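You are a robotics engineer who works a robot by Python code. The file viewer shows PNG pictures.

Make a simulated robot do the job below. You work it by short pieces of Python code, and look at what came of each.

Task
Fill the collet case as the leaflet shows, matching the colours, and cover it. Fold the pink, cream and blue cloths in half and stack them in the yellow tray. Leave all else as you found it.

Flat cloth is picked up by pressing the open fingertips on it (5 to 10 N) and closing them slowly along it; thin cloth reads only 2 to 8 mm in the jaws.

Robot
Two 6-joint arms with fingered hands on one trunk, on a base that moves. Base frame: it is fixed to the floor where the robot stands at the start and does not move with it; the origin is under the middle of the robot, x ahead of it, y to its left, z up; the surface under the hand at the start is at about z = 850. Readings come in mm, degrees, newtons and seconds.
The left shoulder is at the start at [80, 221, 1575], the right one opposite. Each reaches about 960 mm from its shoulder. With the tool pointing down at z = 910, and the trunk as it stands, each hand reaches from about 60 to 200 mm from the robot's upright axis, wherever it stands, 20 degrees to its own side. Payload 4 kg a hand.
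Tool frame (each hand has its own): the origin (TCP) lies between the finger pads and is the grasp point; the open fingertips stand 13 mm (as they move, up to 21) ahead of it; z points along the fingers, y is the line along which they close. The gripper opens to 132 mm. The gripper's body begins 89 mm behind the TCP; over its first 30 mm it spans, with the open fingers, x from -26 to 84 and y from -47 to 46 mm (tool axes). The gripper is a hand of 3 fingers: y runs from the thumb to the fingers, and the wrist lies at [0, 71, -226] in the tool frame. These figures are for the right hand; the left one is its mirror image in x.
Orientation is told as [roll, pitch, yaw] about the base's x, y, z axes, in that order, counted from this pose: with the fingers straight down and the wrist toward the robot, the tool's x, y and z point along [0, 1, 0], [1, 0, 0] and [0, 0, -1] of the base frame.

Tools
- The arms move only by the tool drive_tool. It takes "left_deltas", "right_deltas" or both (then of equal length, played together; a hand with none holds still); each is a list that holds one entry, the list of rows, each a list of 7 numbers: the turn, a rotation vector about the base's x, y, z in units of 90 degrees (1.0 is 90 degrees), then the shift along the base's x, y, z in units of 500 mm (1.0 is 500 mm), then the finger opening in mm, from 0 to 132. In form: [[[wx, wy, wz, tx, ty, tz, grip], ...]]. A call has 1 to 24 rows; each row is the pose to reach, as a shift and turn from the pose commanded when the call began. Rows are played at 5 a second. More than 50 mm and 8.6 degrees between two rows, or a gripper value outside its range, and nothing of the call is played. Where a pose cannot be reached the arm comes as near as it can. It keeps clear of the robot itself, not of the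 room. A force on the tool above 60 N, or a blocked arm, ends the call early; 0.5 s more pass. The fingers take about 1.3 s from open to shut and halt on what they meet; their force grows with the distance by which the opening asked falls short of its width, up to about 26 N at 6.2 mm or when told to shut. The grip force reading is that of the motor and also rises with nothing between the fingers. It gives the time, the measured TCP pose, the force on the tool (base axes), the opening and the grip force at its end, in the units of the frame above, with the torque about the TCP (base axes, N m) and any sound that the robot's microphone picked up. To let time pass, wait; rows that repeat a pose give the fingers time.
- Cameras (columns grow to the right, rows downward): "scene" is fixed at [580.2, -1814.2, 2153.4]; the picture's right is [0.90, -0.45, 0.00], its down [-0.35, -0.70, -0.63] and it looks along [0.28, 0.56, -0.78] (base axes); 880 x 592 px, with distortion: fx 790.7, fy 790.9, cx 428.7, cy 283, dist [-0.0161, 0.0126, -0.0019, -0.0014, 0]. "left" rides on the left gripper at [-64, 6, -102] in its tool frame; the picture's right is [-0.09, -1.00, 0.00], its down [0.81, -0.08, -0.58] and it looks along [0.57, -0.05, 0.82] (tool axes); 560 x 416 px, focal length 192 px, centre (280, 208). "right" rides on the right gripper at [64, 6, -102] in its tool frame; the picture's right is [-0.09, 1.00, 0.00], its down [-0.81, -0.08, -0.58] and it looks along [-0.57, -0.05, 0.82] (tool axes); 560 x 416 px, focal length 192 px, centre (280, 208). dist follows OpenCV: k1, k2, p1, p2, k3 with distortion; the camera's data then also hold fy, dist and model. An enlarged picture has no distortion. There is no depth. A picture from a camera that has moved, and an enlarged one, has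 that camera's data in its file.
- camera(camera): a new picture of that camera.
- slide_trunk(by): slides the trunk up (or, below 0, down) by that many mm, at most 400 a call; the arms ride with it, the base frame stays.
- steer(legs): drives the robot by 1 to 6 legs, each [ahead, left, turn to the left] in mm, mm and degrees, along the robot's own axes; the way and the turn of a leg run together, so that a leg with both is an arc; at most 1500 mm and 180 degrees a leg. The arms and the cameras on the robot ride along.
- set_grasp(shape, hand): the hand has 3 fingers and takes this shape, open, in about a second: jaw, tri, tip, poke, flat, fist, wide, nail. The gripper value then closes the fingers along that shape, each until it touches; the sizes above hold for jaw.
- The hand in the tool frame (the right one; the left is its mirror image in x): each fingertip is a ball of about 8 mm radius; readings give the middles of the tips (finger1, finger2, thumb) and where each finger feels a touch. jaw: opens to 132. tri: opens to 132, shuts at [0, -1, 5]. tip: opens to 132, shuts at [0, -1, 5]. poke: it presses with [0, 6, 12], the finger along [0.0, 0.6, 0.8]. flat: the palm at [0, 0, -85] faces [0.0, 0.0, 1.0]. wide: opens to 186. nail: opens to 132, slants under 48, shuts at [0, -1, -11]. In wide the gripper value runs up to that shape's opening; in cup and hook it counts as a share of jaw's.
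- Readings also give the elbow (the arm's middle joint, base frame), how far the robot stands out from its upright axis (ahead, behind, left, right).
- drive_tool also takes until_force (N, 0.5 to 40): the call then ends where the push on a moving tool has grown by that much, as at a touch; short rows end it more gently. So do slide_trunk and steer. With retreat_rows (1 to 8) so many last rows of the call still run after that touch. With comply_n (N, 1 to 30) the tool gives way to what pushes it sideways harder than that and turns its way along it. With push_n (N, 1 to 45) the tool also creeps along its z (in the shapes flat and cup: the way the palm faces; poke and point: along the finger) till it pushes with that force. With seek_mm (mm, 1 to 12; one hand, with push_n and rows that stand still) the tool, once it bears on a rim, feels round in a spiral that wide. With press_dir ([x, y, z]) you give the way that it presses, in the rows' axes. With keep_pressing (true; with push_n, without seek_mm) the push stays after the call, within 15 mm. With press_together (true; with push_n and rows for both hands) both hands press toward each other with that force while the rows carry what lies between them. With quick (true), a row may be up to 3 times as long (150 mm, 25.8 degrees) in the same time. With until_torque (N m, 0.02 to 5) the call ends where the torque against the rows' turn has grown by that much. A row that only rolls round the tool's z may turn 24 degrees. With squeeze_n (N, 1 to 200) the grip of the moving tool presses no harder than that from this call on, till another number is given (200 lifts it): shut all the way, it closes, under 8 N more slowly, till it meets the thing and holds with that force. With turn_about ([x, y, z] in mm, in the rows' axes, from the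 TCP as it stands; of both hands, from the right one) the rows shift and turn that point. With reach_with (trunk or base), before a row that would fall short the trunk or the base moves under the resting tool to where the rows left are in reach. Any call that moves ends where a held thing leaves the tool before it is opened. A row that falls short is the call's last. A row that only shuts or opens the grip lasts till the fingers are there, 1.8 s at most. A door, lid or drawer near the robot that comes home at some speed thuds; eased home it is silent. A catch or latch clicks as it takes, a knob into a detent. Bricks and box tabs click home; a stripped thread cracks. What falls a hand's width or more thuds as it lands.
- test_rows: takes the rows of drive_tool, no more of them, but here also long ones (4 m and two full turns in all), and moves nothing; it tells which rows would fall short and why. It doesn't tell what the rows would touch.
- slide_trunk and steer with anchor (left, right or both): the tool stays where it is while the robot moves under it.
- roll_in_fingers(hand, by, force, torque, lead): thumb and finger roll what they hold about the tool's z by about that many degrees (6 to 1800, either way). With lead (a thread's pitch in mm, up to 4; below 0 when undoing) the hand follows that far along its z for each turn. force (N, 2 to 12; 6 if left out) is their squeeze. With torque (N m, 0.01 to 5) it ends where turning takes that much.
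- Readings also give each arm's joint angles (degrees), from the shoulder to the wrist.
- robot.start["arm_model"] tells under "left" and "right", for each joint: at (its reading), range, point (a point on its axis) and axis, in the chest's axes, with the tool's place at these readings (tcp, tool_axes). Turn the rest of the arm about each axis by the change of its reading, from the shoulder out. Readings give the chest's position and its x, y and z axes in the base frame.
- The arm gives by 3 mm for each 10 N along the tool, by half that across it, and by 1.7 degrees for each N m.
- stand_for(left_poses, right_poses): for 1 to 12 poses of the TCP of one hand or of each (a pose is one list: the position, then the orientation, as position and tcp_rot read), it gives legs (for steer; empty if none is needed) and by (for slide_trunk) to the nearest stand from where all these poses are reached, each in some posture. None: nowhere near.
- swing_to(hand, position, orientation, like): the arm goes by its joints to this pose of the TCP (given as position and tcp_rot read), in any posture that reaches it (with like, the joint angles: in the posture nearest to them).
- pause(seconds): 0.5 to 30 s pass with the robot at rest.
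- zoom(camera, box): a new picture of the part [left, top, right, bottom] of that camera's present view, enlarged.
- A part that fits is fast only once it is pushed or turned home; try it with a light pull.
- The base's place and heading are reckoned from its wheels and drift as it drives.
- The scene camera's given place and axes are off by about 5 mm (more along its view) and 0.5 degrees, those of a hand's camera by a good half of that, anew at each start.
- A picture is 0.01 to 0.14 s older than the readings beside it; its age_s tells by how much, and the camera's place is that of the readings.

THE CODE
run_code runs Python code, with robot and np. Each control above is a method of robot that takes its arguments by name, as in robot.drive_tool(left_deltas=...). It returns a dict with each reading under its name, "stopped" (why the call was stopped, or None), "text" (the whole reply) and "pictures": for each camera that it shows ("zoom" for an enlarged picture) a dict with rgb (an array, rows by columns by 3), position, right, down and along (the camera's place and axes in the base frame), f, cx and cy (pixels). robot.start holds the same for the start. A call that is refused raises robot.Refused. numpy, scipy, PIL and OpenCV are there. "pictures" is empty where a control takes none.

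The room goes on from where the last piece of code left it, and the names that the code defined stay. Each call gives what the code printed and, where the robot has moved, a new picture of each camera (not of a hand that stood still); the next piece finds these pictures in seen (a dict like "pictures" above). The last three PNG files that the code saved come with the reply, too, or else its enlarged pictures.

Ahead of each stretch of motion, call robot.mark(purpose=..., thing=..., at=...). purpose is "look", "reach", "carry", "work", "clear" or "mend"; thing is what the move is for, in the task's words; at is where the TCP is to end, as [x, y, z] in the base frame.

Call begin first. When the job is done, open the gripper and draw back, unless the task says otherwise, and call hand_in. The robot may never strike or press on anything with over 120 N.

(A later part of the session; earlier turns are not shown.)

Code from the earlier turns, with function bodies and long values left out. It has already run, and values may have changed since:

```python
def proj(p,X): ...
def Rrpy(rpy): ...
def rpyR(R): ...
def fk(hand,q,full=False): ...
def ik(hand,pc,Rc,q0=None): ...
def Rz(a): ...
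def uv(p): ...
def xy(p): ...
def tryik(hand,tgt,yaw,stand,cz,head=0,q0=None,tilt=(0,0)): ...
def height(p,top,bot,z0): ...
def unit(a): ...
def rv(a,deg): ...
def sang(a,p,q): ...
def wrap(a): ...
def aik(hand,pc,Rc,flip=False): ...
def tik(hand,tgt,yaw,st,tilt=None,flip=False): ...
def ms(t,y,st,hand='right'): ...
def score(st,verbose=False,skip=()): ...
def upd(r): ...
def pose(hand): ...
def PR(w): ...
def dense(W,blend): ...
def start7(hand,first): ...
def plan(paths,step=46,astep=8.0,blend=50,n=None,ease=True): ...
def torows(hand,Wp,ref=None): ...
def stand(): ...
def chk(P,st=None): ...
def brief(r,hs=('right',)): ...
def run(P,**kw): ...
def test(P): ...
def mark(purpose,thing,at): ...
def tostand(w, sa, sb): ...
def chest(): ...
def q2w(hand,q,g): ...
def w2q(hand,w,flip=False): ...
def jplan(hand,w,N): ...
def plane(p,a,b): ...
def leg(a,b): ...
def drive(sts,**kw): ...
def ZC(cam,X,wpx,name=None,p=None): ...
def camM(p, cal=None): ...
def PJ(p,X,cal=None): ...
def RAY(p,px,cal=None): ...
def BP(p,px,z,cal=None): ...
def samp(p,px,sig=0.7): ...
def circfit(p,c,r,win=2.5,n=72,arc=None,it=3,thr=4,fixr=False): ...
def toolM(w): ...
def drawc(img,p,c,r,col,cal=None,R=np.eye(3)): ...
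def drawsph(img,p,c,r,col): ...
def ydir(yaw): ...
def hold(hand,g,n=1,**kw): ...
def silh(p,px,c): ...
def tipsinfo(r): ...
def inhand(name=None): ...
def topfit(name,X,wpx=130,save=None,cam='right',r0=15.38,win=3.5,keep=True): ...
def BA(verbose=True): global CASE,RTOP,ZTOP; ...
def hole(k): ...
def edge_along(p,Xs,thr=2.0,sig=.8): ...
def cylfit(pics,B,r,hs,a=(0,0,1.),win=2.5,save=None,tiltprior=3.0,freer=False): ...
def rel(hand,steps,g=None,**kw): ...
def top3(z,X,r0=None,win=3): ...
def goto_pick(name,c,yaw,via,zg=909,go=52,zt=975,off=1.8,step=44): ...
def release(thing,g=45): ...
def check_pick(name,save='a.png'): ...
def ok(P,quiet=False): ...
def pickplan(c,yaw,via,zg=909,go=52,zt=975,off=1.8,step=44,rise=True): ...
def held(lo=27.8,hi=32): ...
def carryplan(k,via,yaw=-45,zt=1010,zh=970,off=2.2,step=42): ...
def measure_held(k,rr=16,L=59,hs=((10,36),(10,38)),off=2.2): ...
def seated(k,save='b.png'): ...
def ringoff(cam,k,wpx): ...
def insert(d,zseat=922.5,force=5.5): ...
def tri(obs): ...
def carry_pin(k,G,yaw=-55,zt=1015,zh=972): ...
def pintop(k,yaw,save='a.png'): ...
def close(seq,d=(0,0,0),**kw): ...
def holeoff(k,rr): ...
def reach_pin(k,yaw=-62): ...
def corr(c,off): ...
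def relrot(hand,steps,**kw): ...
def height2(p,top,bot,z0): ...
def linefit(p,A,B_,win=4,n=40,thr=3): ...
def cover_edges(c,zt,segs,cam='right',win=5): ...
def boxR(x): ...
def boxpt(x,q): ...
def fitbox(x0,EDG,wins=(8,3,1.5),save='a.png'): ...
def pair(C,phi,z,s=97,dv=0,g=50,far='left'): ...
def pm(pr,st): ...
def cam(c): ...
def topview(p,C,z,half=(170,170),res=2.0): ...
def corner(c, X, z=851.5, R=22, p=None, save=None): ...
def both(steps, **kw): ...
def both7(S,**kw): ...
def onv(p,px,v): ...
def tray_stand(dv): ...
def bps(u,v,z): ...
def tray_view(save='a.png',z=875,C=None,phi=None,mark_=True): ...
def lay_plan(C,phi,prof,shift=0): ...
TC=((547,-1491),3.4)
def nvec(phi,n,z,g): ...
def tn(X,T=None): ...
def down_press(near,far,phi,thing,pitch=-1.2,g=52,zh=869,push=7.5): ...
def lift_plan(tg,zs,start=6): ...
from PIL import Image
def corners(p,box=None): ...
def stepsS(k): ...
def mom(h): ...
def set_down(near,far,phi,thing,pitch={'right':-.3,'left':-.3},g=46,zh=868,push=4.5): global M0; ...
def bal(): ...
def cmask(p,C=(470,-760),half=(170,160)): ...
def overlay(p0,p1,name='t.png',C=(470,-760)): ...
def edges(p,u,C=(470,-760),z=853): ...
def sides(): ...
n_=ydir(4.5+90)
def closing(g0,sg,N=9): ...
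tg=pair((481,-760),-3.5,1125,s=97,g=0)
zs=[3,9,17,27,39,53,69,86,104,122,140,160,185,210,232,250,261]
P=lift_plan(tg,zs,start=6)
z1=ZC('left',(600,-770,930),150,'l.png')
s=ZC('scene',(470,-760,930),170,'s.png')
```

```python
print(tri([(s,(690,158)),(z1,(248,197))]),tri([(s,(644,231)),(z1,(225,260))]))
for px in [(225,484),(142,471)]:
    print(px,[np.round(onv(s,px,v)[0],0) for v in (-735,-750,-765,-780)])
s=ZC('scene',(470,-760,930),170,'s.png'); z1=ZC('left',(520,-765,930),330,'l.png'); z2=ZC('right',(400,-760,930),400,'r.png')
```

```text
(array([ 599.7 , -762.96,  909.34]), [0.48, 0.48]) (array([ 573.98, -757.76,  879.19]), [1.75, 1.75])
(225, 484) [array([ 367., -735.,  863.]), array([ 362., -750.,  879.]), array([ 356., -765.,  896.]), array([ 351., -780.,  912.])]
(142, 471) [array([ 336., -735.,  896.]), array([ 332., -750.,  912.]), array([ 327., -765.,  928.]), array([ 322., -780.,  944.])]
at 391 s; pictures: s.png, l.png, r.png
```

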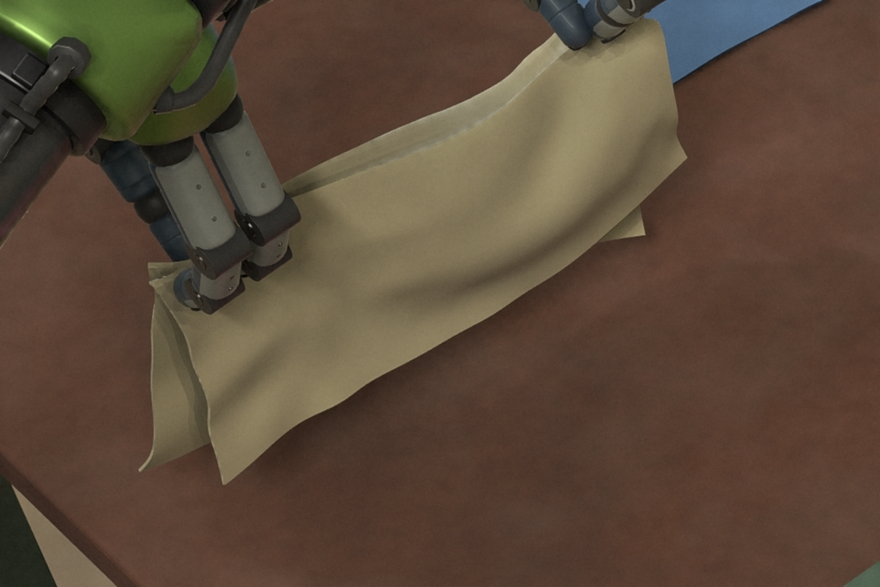

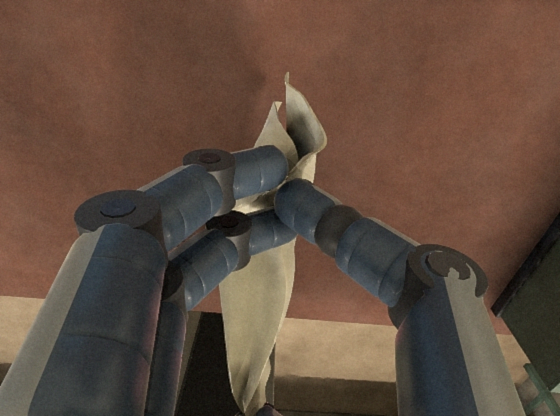

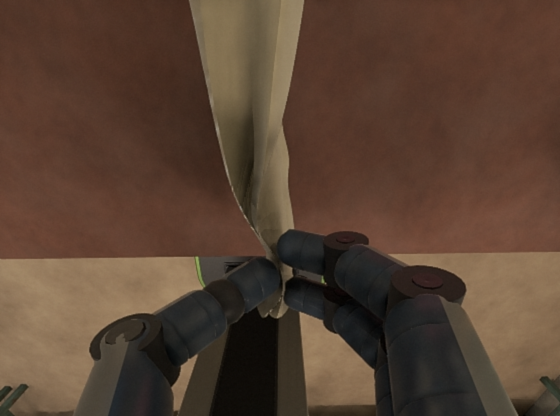

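```python
prof=[(-759,998),(-752,987),(-740,975),(-723,965),(-704,956),(-685,945),(-666,931),(-648,915),(-631,899),(-617,886),(-607,877),(-602,872),(-601,871)]
W={'left':[],'right':[]}
wl,wr=pose('left'),pose('right')
for i,(v,z) in enumerate(prof):
    g=min(1,i/8)
    W['left'].append([wl[0]+(574-wl[0])*g,v-2,z,0,0,90.8-.8*g,0])
    W['right'].append([wr[0]+(381-wr[0])*g,v+1,z,0,0,-86.4-3.6*g,0])
P={h:np.array(W[h]) for h in W}; chk(P)
if ok(P):
    mark('mend','cream cloth',P['right'][-1]); r=run(P)
    r=both([nvec(0,n,z,g) for n,z,g in [(1,2,14),(3,3,22),(7,6,30),(13,13,34),(18,24,34),(12,36,34),(-12,44,34),(-44,46,34),(-66,44,34)]])
s=ZC('scene',(470,-660,855),160,'s.png')
pl=cam('left'); pr=cam('right')
a,_,_=topview(pr,(470,-660),854,half=(170,130),res=2.0); b,_,_=topview(pl,(470,-660),854,half=(170,130),res=2.0); c,_,_=topview(s,(470,-660),854,half=(170,130),res=2.0)
Image.fromarray(np.hstack([a,b,c])).save('t.png')
```

```text
left 13 rows; min joint margin 34.7, min reach margin 77.0 end q [ -4.87  14.27   0.    65.61  40.68 -77.03  89.95]
right 13 rows; min joint margin 20.7, min reach margin 136.1 end q [-42.75  -0.21   0.    83.79  34.98 -60.77 118.08]
t=398.2 stopped=None | left [ 573.77 -602.31  871.4    -0.1     0.3    89.8 ] F=[1.81 0.33 1.7 ] M=[-0.04  0.38  0.03] w=3.6 gf=20.4 | right [ 380.85 -600.19  871.1     0.3     0.1   -89.8 ] F=[0.26 0.76 0.1 ] M=[-0.09  0.    0.03] w=11.1 gf=20.0
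t=400.6 stopped=None | right [ 380.35 -666.44  915.5     0.3     0.2   -89.7 ] F=[ 0.33  1.26 -0.4 ] M=[-0.19  0.04  0.03] w=33.3 gf=0.1 | left [ 573.68 -668.91  914.9    -0.1     0.2    89.7 ] F=[1.88 1.47 0.9 ] M=[-0.24  0.39  0.02] w=34.0 gf=0.0
right [[11.7, 24.9, 4.6], [-11.7, 25.0, 4.8], [0.2, -25.6, 4.5]] None None
left [[-12.0, 25.5, 5.3], [11.7, 25.2, 5.2], [-0.7, -26.0, 3.9]] None None
at 401 s; pictures: scene, right, left, s.png, t.png
```

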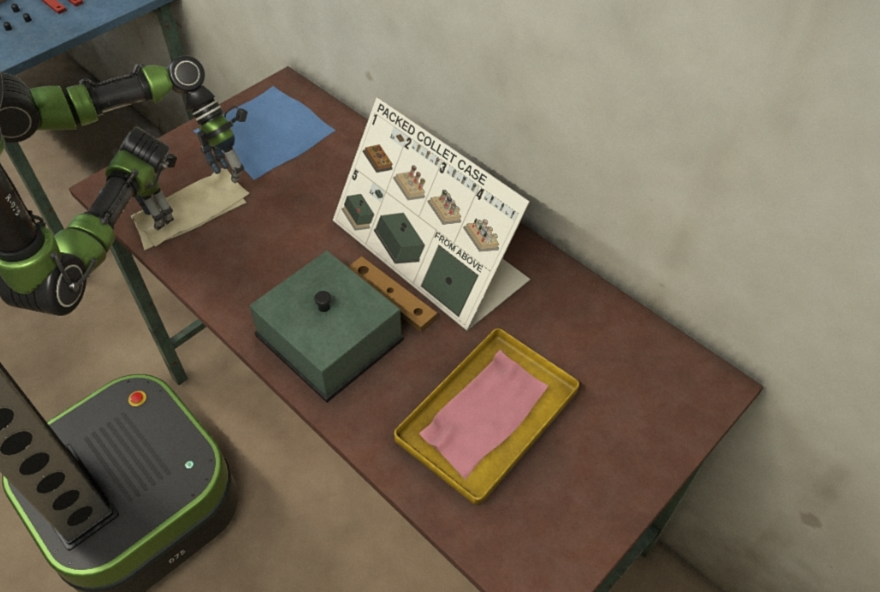

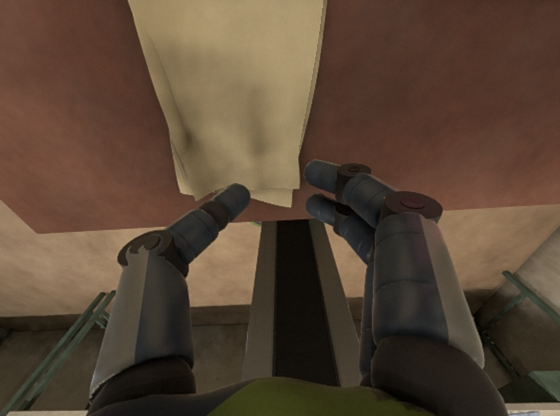

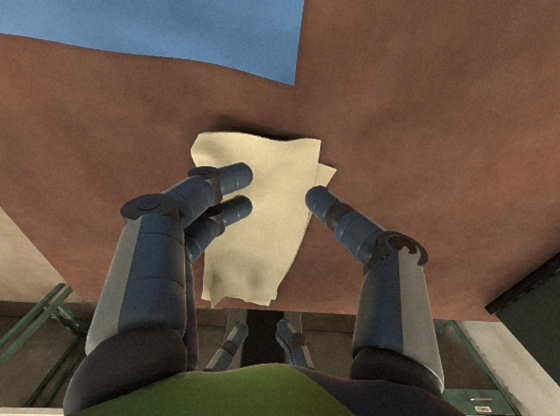

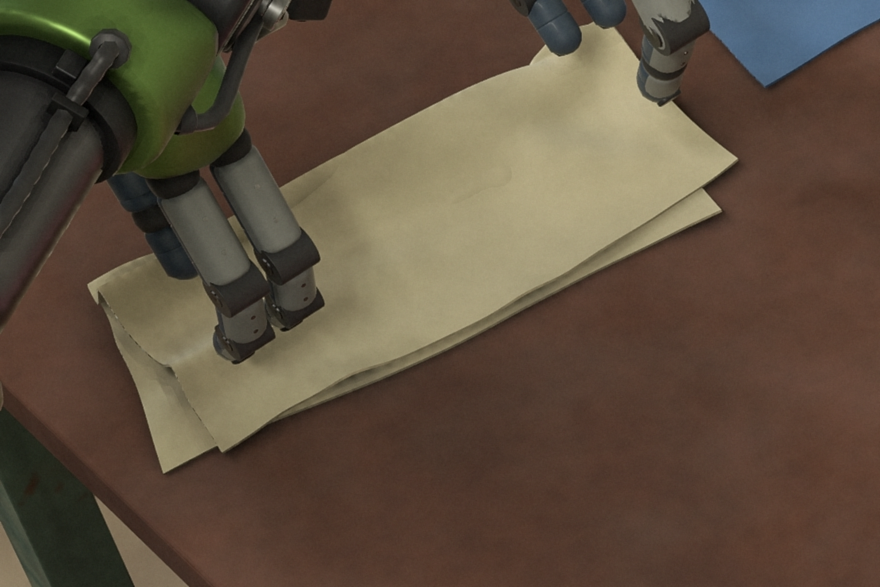

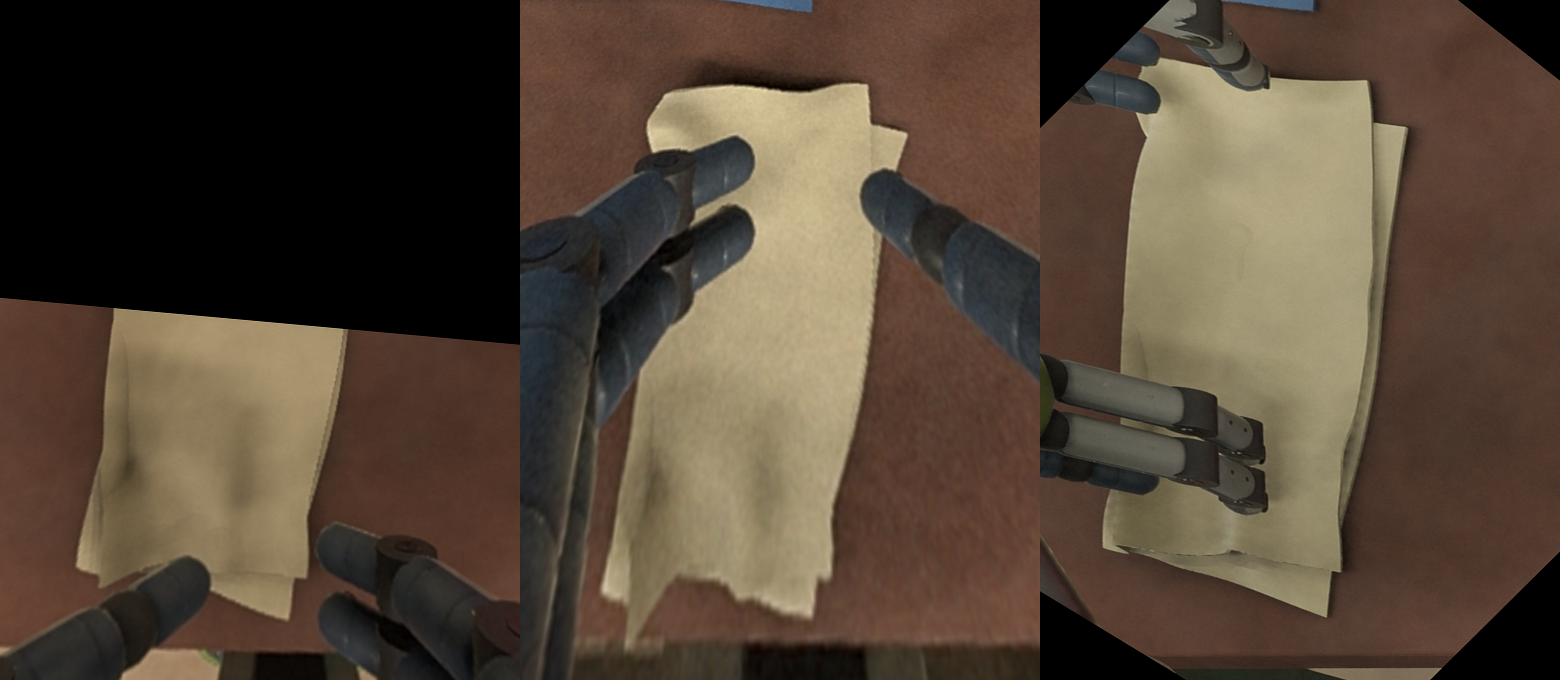

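```python
def set_down2(pr,thing,push=4.5,purpose='reach'):
    P=plan({h:[pr[h]+[0,0,14,0,0,0,0]] for h in pr},step=30)
    for h in P: P[h]=np.vstack([P[h],pr[h]+[0,0,5,0,0,0,0],pr[h]])
    chk(P)
    if not ok(P): return None
    mark(purpose,thing,pr['right']); r=run(P)
    global M0; M0={h:mom(h) for h in pr}
    e={h:pr[h][:2]-pose(h)[:2] for h in pr}
    r=both({h:[(e[h][0],e[h][1],0,pr[h][6])]*5 for h in pr},push_n=push)
    bal()
set_down2({'right':np.array([381,-650,868,0,-1.0,-92,34]),'left':np.array([571,-671,868,-1.0,-.1,88,34])},'cream cloth',5,'mend')
z1=ZC('left',(572,-671,860),200,'l.png'); z2=ZC('right',(381,-650,860),200,'r.png')
s=ZC('scene',(470,-660,855),160,'s.png')
```

```text
right 5 rows; min joint margin 44.8, min reach margin 152.8 end q [-37.03  -4.65   0.    88.22  35.15 -63.32 115.12]
left 5 rows; min joint margin 38.6, min reach margin 67.4 end q [-13.22  16.38   0.    62.11  40.66 -71.15  93.32]
t=401.9 stopped=None | right [ 380.73 -650.28  867.8    -0.2    -1.2   -92.3 ] F=[-0.22  0.6   0.1 ] M=[-0.1  -0.03  0.02] w=33.3 gf=0.0 | left [ 571.16 -671.32  868.4    -0.9     0.     88.2 ] F=[2.13 0.64 1.1 ] M=[-0.08  0.42  0.05] w=34.0 gf=0.1
t=403.2 stopped=None | right [ 381.34 -649.75  865.9    -0.1    -1.    -92.4 ] F=[-1.65 -0.17  4.  ] M=[-0.05  0.02  0.03] w=34.4 gf=0.1 | left [ 571.07 -670.66  866.3    -1.      0.     88.2 ] F=[2.31 0.26 4.1 ] M=[0.06 0.38 0.03] w=34.2 gf=0.1
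right [[11.7, 24.9, 4.6], [-11.7, 25.0, 4.8], [0.2, -25.6, 4.5]] None [-1.37, -0.54, 3.9]
left [[-12.0, 25.5, 5.3], [11.7, 25.2, 5.2], [-0.7, -26.0, 3.9]] None [1.85, 1.29, 2.18]
right press 3.9 N, acts at +12 mm (left of TCP) Fv -0.2
left press 3.0 N, acts at +45 mm (left of TCP) Fv 0.3
at 403 s; pictures: scene, right, left, l.png, r.png, s.png
```

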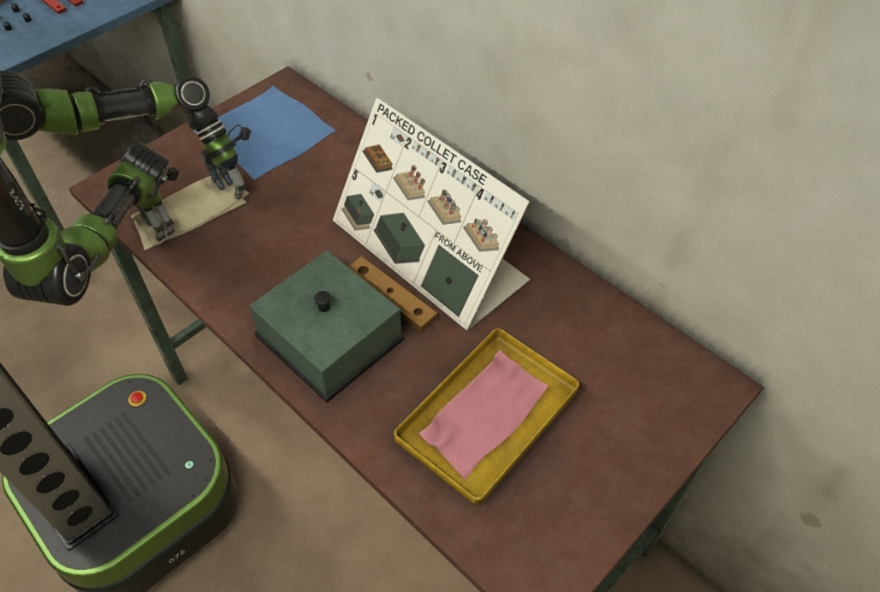

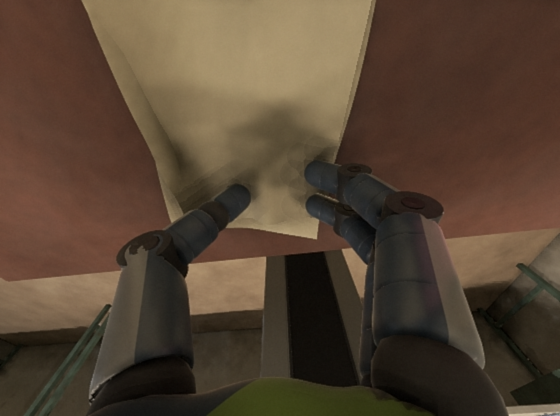

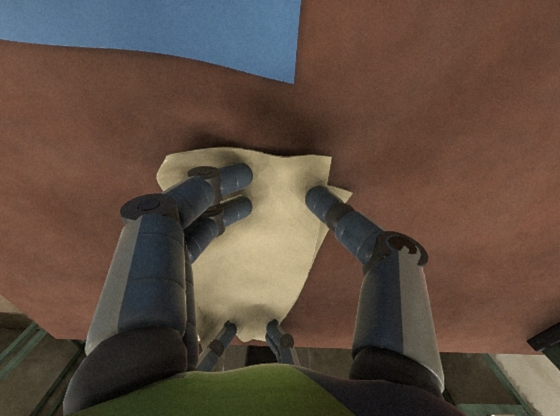

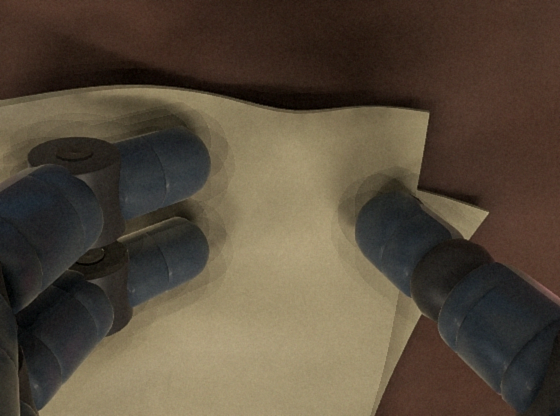

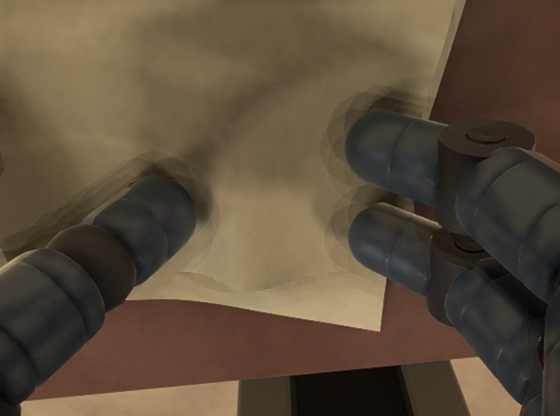

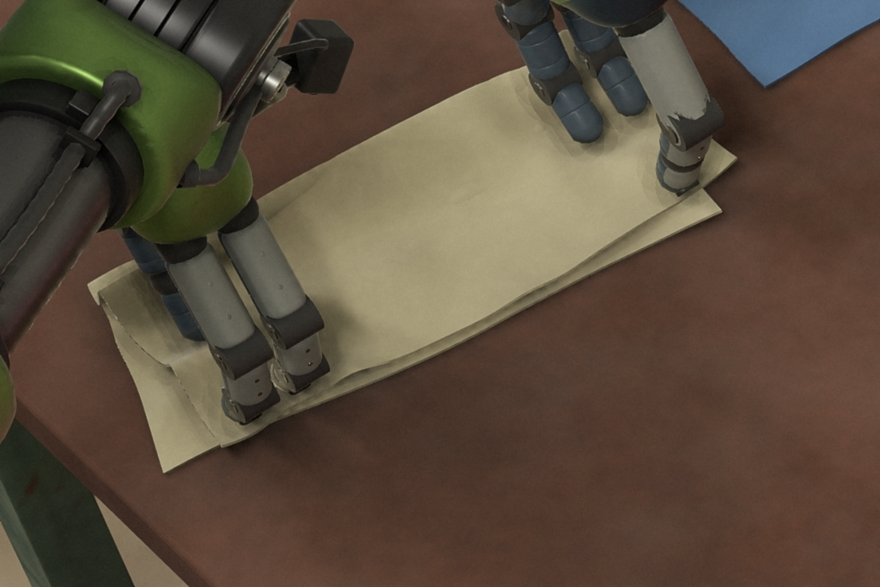

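```python
gs=[34,34,30,26,22,18,14,10,6,3,0,0]
S={'right':[(0,-(34-g)/2*.9,0,.2*min(1,(i+1)/2),0,0,g) for i,g in enumerate(gs)],'left':[(0,-(34-g)/2*.9,0,.6*min(1,(i+1)/2),0,0,g) for i,g in enumerate(gs)]}
r=both7(S,push_n=5,squeeze_n=8)
z1=ZC('left',(572,-685,860),200,'l.png'); z2=ZC('right',(381,-665,860),200,'r.png')
s=ZC('scene',(470,-660,855),160,'s.png')
```

```text
t=406.3 stopped=None | right [ 381.77 -663.86  863.6    -0.1    -1.    -92.4 ] F=[-1.52  2.96  5.4 ] M=[-0.23  0.01  0.01] w=11.9 gf=8.1 | left [ 570.96 -685.11  864.     -1.     -1.     88.1 ] F=[2.27 2.92 3.9 ] M=[-0.17  0.5   0.  ] w=9.9 gf=8.0
right [[11.3, 8.8, 3.1], [-11.8, 8.8, 2.5], [0.5, -10.7, 1.6]] None None
left [[-11.8, 8.6, 2.9], [11.9, 9.7, 2.9], [0.2, -7.1, 0.5]] None None
at 406 s; pictures: scene, right, left, l.png, r.png, s.png
```

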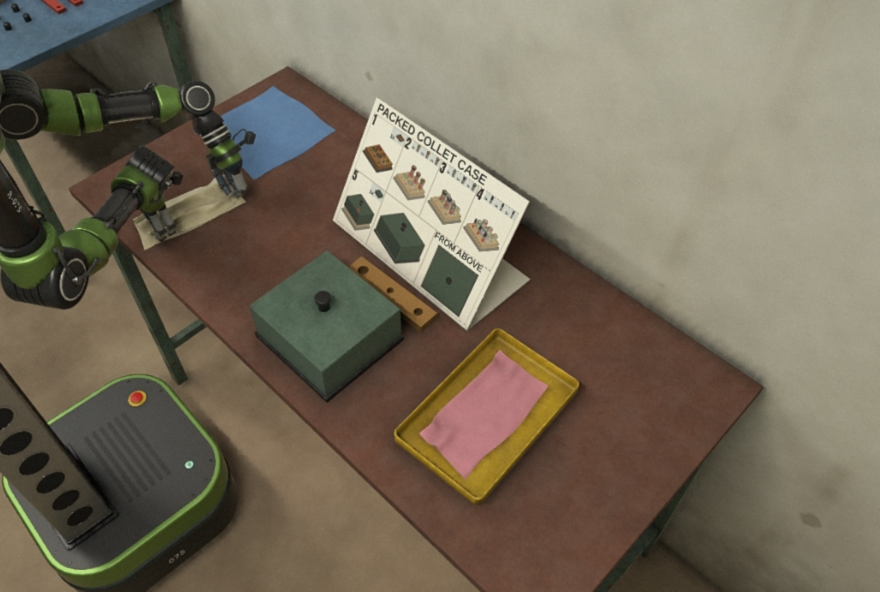

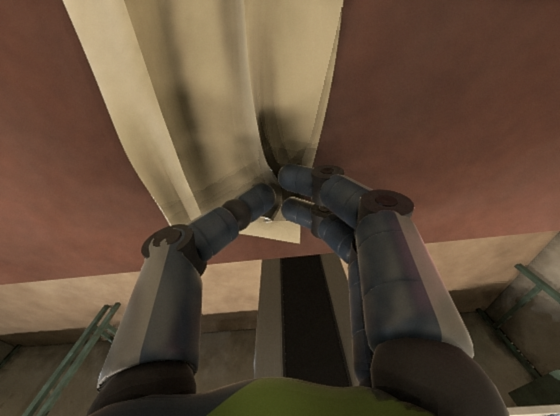

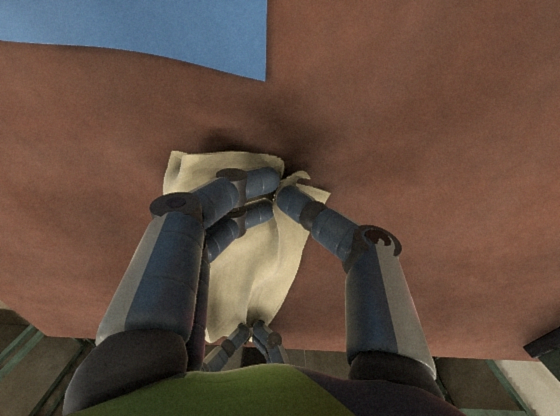

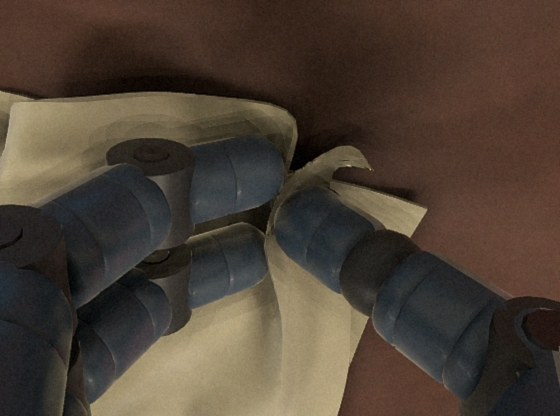

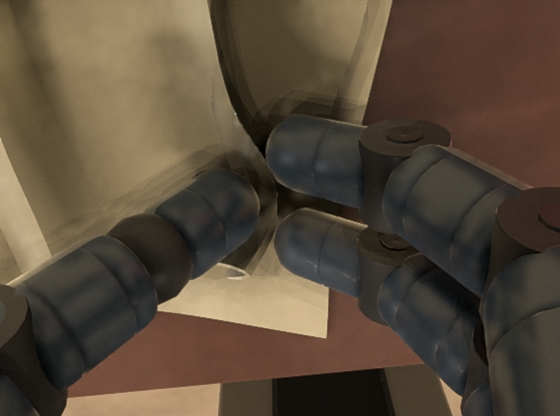

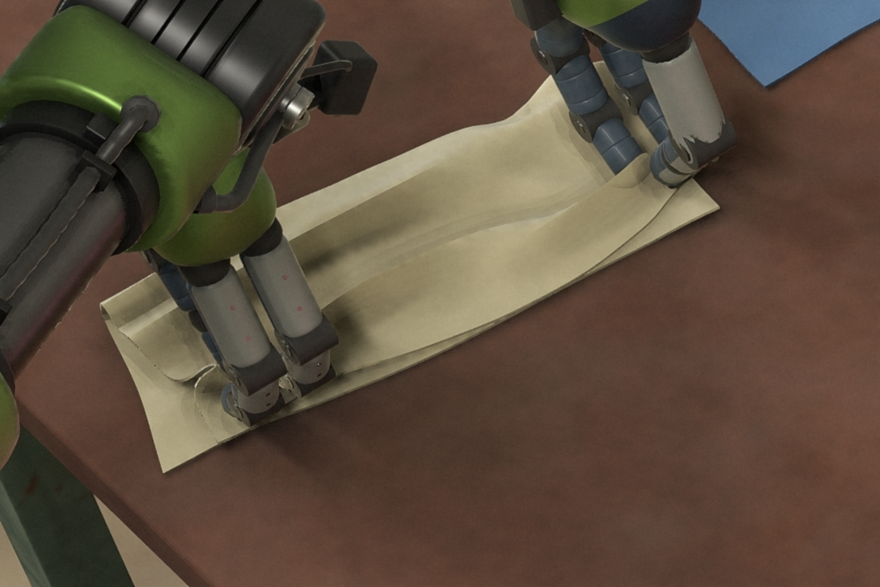

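```python
am=robot.start['arm_model']
print([ (j['range']) for j in am['right']['joints']] if isinstance(am['right'],dict) and 'joints' in am['right'] else am['right'].keys())
st=(0,0,0,1586)
for ahead in (363,420,480):
  for y in (-60,0):
    for z in (1170,1215):
      for tilt in (0,12,24):
        out=[]
        for h,w in (('right',[ahead,y,z,0,tilt,-86]),('left',[ahead+194,y,z,0,tilt,90])):
            pc=np.array(w[:3])-np.array([5,0,st[3]]); o=aik(h,pc,Rrpy(w[3:6])); out.append((round(o[1],1),round(o[2]),np.round(o[0]).tolist()))
        print(ahead,y,z,tilt,out)
```

```text
dict_keys(['at', 'range', 'point', 'axis', 'slides', 'tcp', 'tool_axes'])
363 -60 1170 0 [(np.float64(3.4), 364, [-17.0, -4.0, 0.0, 133.0, 42.0, -112.0, 126.0]), (np.float64(17.5), 165, [-24.0, 27.0, 0.0, 91.0, 36.0, -97.0, 126.0])]
363 -60 1170 12 [(np.float64(7.3), 359, [-9.0, -7.0, 0.0, 132.0, 56.0, -108.0, 121.0]), (np.float64(22.5), 174, [-19.0, 23.0, 0.0, 93.0, 48.0, -93.0, 122.0])]
363 -60 1170 24 [(np.float64(9.8), 342, [-1.0, -9.0, 0.0, 129.0, 69.0, -105.0, 116.0]), (np.float64(27.2), 173, [-15.0, 20.0, 0.0, 93.0, 60.0, -88.0, 117.0])]
363 -60 1215 0 [(np.float64(-3.0), 386, [-17.0, 1.0, 0.0, 137.0, 45.0, -118.0, 132.0]), (np.float64(12.5), 179, [-24.0, 29.0, 0.0, 95.0, 37.0, -103.0, 129.0])]
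363 -60 1215 12 [(np.float64(2.5), 383, [-8.0, -3.0, 0.0, 136.0, 58.0, -113.0, 129.0]), (np.float64(18.1), 189, [-19.0, 26.0, 0.0, 97.0, 49.0, -97.0, 127.0])]
363 -60 1215 24 [(np.float64(6.8), 368, [-1.0, -6.0, 0.0, 134.0, 71.0, -108.0, 125.0]), (np.float64(23.8), 191, [-15.0, 22.0, 0.0, 98.0, 60.0, -91.0, 123.0])]
363 0 1170 0 [(np.float64(8.8), 345, [-27.0, -1.0, 0.0, 129.0, 38.0, -106.0, 132.0]), (np.float64(12.7), 185, [-18.0, 23.0, 0.0, 96.0, 39.0, -102.0, 122.0])]
363 0 1170 12 [(np.float64(14.6), 347, [-20.0, -5.0, 0.0, 130.0, 51.0, -100.0, 127.0]), (np.float64(17.1), 189, [-13.0, 21.0, 0.0, 97.0, 51.0, -98.0, 119.0])]
363 0 1170 24 [(np.float64(18.9), 337, [-12.0, -8.0, 0.0, 128.0, 64.0, -96.0, 120.0]), (np.float64(21.2), 183, [-8.0, 18.0, 0.0, 96.0, 63.0, -94.0, 115.0])]
363 0 1215 0 [(np.float64(2.1), 365, [-27.0, 4.0, 0.0, 133.0, 40.0, -113.0, 137.0]), (np.float64(7.7), 199, [-18.0, 27.0, 0.0, 100.0, 40.0, -107.0, 127.0])]
363 0 1215 12 [(np.float64(9.2), 370, [-20.0, -0.0, 0.0, 134.0, 52.0, -106.0, 134.0]), (np.float64(13.0), 205, [-13.0, 24.0, 0.0, 101.0, 52.0, -102.0, 125.0])]
363 0 1215 24 [(np.float64(14.2), 363, [-12.0, -5.0, 0.0, 133.0, 65.0, -100.0, 128.0]), (np.float64(18.1), 202, [-8.0, 21.0, 0.0, 100.0, 64.0, -97.0, 121.0])]
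420 -60 1170 0 [(np.float64(2.7), 317, [-14.0, 4.0, 0.0, 124.0, 43.0, -112.0, 123.0]), (np.float64(20.7), 116, [-22.0, 34.0, 0.0, 78.0, 37.0, -94.0, 121.0])]
420 -60 1170 12 [(np.float64(6.7), 312, [-7.0, 1.0, 0.0, 123.0, 56.0, -108.0, 120.0]), (np.float64(24.5), 123, [-17.0, 31.0, 0.0, 80.0, 49.0, -90.0, 117.0])]
420 -60 1170 24 [(np.float64(9.7), 296, [-1.0, -1.0, 0.0, 120.0, 69.0, -105.0, 116.0]), (np.float64(28.3), 122, [-13.0, 28.0, 0.0, 80.0, 61.0, -87.0, 112.0])]
420 -60 1215 0 [(np.float64(-3.0), 336, [-14.0, 8.0, 0.0, 128.0, 46.0, -118.0, 129.0]), (np.float64(15.8), 128, [-22.0, 37.0, 0.0, 82.0, 37.0, -99.0, 124.0])]
420 -60 1215 12 [(np.float64(2.4), 333, [-7.0, 5.0, 0.0, 127.0, 59.0, -113.0, 127.0]), (np.float64(20.4), 138, [-17.0, 33.0, 0.0, 84.0, 49.0, -95.0, 122.0])]
420 -60 1215 24 [(np.float64(7.0), 320, [-1.0, 3.0, 0.0, 125.0, 71.0, -108.0, 124.0]), (np.float64(25.1), 139, [-13.0, 30.0, 0.0, 85.0, 61.0, -90.0, 118.0])]
420 0 1170 0 [(np.float64(7.9), 299, [-23.0, 6.0, 0.0, 121.0, 40.0, -107.0, 128.0]), (np.float64(15.7), 134, [-16.0, 31.0, 0.0, 83.0, 39.0, -99.0, 118.0])]
420 0 1170 12 [(np.float64(13.2), 301, [-17.0, 3.0, 0.0, 121.0, 52.0, -102.0, 125.0]), (np.float64(19.3), 137, [-11.0, 29.0, 0.0, 84.0, 51.0, -96.0, 115.0])]
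420 0 1170 24 [(np.float64(17.5), 291, [-10.0, 0.0, 0.0, 119.0, 64.0, -97.0, 119.0]), (np.float64(22.6), 132, [-7.0, 27.0, 0.0, 83.0, 63.0, -92.0, 111.0])]
420 0 1215 0 [(np.float64(2.0), 318, [-23.0, 11.0, 0.0, 124.0, 41.0, -113.0, 134.0]), (np.float64(11.0), 147, [-16.0, 34.0, 0.0, 87.0, 40.0, -104.0, 122.0])]
420 0 1215 12 [(np.float64(8.4), 322, [-17.0, 7.0, 0.0, 125.0, 54.0, -107.0, 131.0]), (np.float64(15.3), 152, [-11.0, 31.0, 0.0, 88.0, 52.0, -100.0, 120.0])]
420 0 1215 24 [(np.float64(14.2), 315, [-10.0, 3.0, 0.0, 124.0, 66.0, -101.0, 126.0]), (np.float64(19.6), 149, [-7.0, 29.0, 0.0, 87.0, 64.0, -95.0, 116.0])]
480 -60 1170 0 [(np.float64(3.3), 264, [-12.0, 12.0, 0.0, 114.0, 43.0, -112.0, 120.0]), (np.float64(25.9), 62, [-20.0, 44.0, 0.0, 60.0, 37.0, -89.0, 114.0])]
480 -60 1170 12 [(np.float64(7.1), 259, [-6.0, 10.0, 0.0, 113.0, 56.0, -108.0, 118.0]), (np.float64(28.2), 69, [-16.0, 41.0, 0.0, 63.0, 49.0, -87.0, 111.0])]
480 -60 1170 24 [(np.float64(10.3), 245, [-0.0, 8.0, 0.0, 110.0, 68.0, -105.0, 114.0]), (np.float64(30.6), 68, [-12.0, 39.0, 0.0, 62.0, 62.0, -84.0, 105.0])]
480 -60 1215 0 [(np.float64(-1.8), 281, [-12.0, 16.0, 0.0, 117.0, 46.0, -117.0, 126.0]), (np.float64(21.0), 74, [-20.0, 46.0, 0.0, 64.0, 37.0, -94.0, 118.0])]
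480 -60 1215 12 [(np.float64(3.1), 278, [-6.0, 13.0, 0.0, 117.0, 58.0, -112.0, 124.0]), (np.float64(24.1), 82, [-16.0, 43.0, 0.0, 67.0, 49.0, -91.0, 115.0])]
480 -60 1215 24 [(np.float64(7.7), 266, [-0.0, 11.0, 0.0, 114.0, 70.0, -107.0, 121.0]), (np.float64(27.5), 83, [-12.0, 40.0, 0.0, 68.0, 62.0, -88.0, 111.0])]
480 0 1170 0 [(np.float64(8.3), 249, [-20.0, 14.0, 0.0, 111.0, 40.0, -107.0, 124.0]), (np.float64(20.5), 79, [-14.0, 41.0, 0.0, 66.0, 39.0, -94.0, 112.0])]
480 0 1170 12 [(np.float64(13.0), 250, [-14.0, 11.0, 0.0, 111.0, 53.0, -102.0, 122.0]), (np.float64(22.9), 82, [-10.0, 39.0, 0.0, 67.0, 51.0, -92.0, 109.0])]
480 0 1170 24 [(np.float64(17.1), 241, [-9.0, 9.0, 0.0, 109.0, 65.0, -98.0, 117.0]), (np.float64(25.0), 77, [-6.0, 37.0, 0.0, 66.0, 63.0, -90.0, 104.0])]
480 0 1215 0 [(np.float64(2.9), 265, [-20.0, 18.0, 0.0, 114.0, 42.0, -112.0, 129.0]), (np.float64(15.8), 91, [-14.0, 43.0, 0.0, 70.0, 39.0, -99.0, 116.0])]
480 0 1215 12 [(np.float64(8.7), 268, [-14.0, 15.0, 0.0, 115.0, 54.0, -106.0, 128.0]), (np.float64(19.0), 95, [-10.0, 40.0, 0.0, 72.0, 51.0, -96.0, 114.0])]
480 0 1215 24 [(np.float64(14.1), 262, [-9.0, 12.0, 0.0, 113.0, 66.0, -101.0, 124.0]), (np.float64(22.1), 92, [-6.0, 38.0, 0.0, 71.0, 63.0, -93.0, 110.0])]
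at 406 s; pictures: none, as the robot has not moved
```

```python
def lift_hem(tg,N=22,top=None,xy_from=.15,tilt_from=.45):
    P={}
    wts=np.r_[np.linspace(.2,1,7),np.ones(N-11),[.9,.7,.5,.3]]; f=np.cumsum(wts)/wts.sum()
    for h in tg:
        w=pose(h); W=[]
        for x in f:
            a=np.clip((x-xy_from)/(1-xy_from),0,1); a=a*a*(3-2*a); b=np.clip((x-tilt_from)/(1-tilt_from),0,1); b=b*b*(3-2*b)
            q=w+(tg[h][:6]-w)*a; q[2]=w[2]+(tg[h][2]-w[2])*x; q[4]=w[4]+(tg[h][4]-w[4])*b
            W.append(np.r_[q,0])
        P[h]=np.array(W)
    return P
tg=pair((487,-712),-3.5,1222,s=96,g=0)
tg['right'][3:6]=[0,20,-91]; tg['left'][3:6]=[0,10,87]
P=lift_hem(tg); chk(P); print(ok(P))
```

```text
left 22 rows; min joint margin 8.4, min reach margin 64.4 end q [ -13.57   27.98    0.    103.27   50.82 -106.62  130.63]
right 22 rows; min joint margin 9.5, min reach margin 156.6 end q [ -14.19    1.99    0.    137.47   61.74 -105.43  138.87]
True
at 406 s; pictures: scene
```

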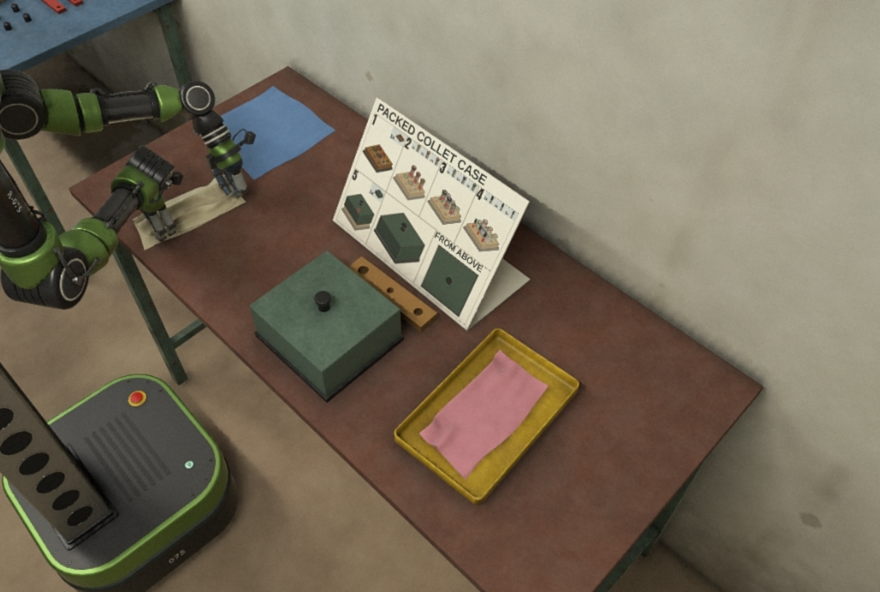

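```python
r=both([(0,0,0,0)]*2,push_n=2,squeeze_n=16)
P=lift_hem(tg)
mark('carry','cream cloth',P['right'][-1]); r=run(P)
s=ZC('scene',(485,-712,1100),190,'s.png')
z1=ZC('left',(560,-715,1080),260,'l.png')
```

```text
t=407.4 stopped=None | right [ 382.23 -664.65  864.6     0.     -1.    -92.4 ] F=[0.18 2.05 3.3 ] M=[-0.14  0.03 -0.01] w=6.7 gf=15.9 | left [ 570.1  -685.45  864.5    -0.9    -0.9    88.1 ] F=[1.88 1.47 1.9 ] M=[-0.16  0.4   0.01] w=7.4 gf=16.4
right [[11.8, 7.8, 2.8], [-12.2, 7.3, 2.8], [0.0, -5.8, 0.7]] None [-0.92, 1.94, 3.94]
left [[-11.8, 8.6, 2.9], [11.7, 8.1, 2.4], [-0.2, -5.8, 1.0]] None [1.44, 2.67, 2.87]
t=413.1 stopped=None | left [ 582.99 -718.97 1221.8    -0.1    10.     87.3 ] F=[2.16 1.05 0.5 ] M=[-0.1   0.51 -0.08] w=5.6 gf=16.4 | right [ 390.59 -706.13 1220.8     0.     19.9   -91.  ] F=[ 1.18  0.97 -1.6 ] M=[-0.04  0.11  0.05] w=2.0 gf=16.0
at 413 s; pictures: scene, right, left, s.png, l.png
```

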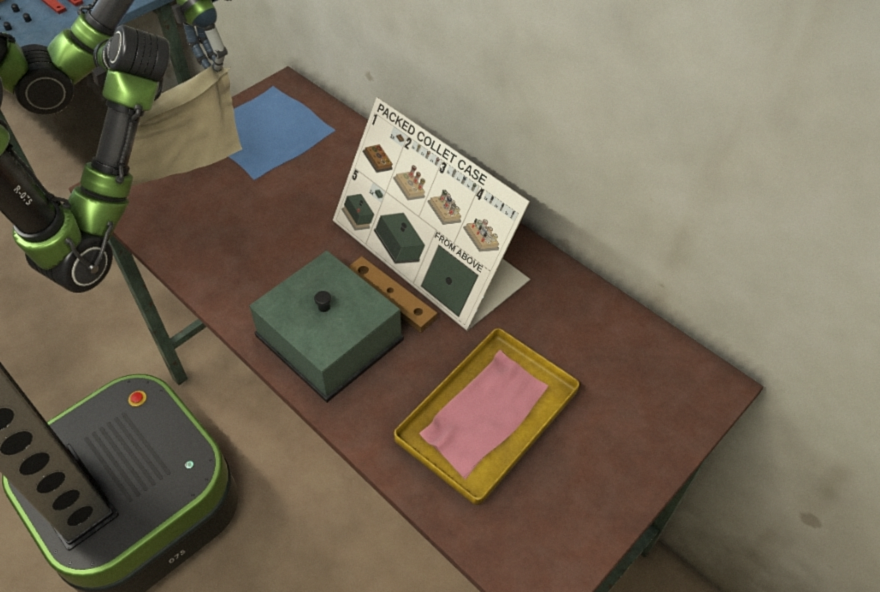

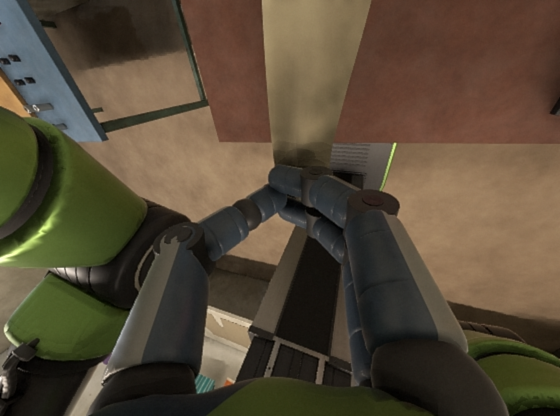

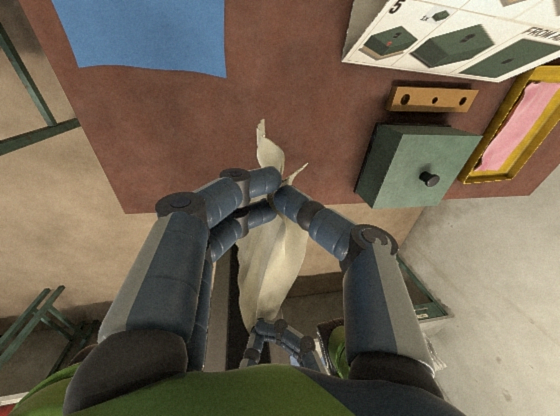

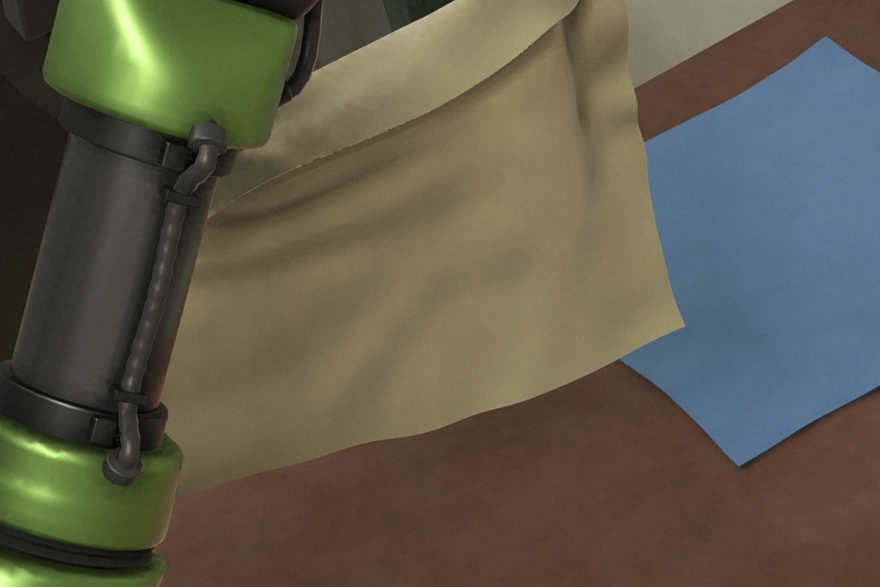

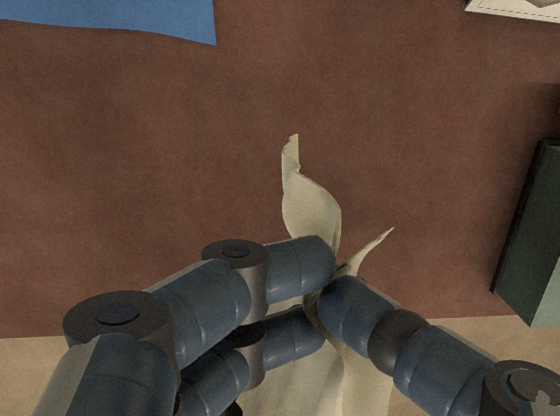

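```python
print(tri([(s,(685,325)),(z1,(297,134))]), [np.round(onv(s,px,-708)[0]) for px in [(500,408),(360,445),(185,495)]])
lowest=min(onv(s,px,-708)[0][2] for px in [(685,325),(500,408),(360,445),(185,495)]); print(lowest)
if lowest>992:
    mark('carry','cream cloth',(452,-1452,1222))
    r=drive([(78,-1458,3.4)])
    tray_view('t.png',C=TC[0],phi=TC[1])
    s=ZC('scene',(545,-1460,1040),230,'s.png')
```

```text
(array([ 590.6 , -732.29, 1018.61]), [1.2, 1.2]) [array([ 500., -708., 1010.]), array([ 432., -708., 1033.]), array([ 351., -708., 1059.])]
996.0406178155624
legs [[  53.75 -776.23    6.9 ]] stand [   75.96 -1474.88     3.6   1546.4 ]
t=418.0 stopped=None | right [  443.81 -1453.37  1220.4      0.      19.8    -83.9 ] F=[ 1.08  0.37 -1.5 ] M=[0.04 0.07 0.07] w=2.0 gf=15.8 | left [  636.13 -1441.86  1221.8     -0.1     10.      94.4 ] F=[1.94 0.71 0.7 ] M=[-0.07  0.46 -0.07] w=5.6 gf=15.9
at 419 s; pictures: scene, right, left, t.png, s.png
```

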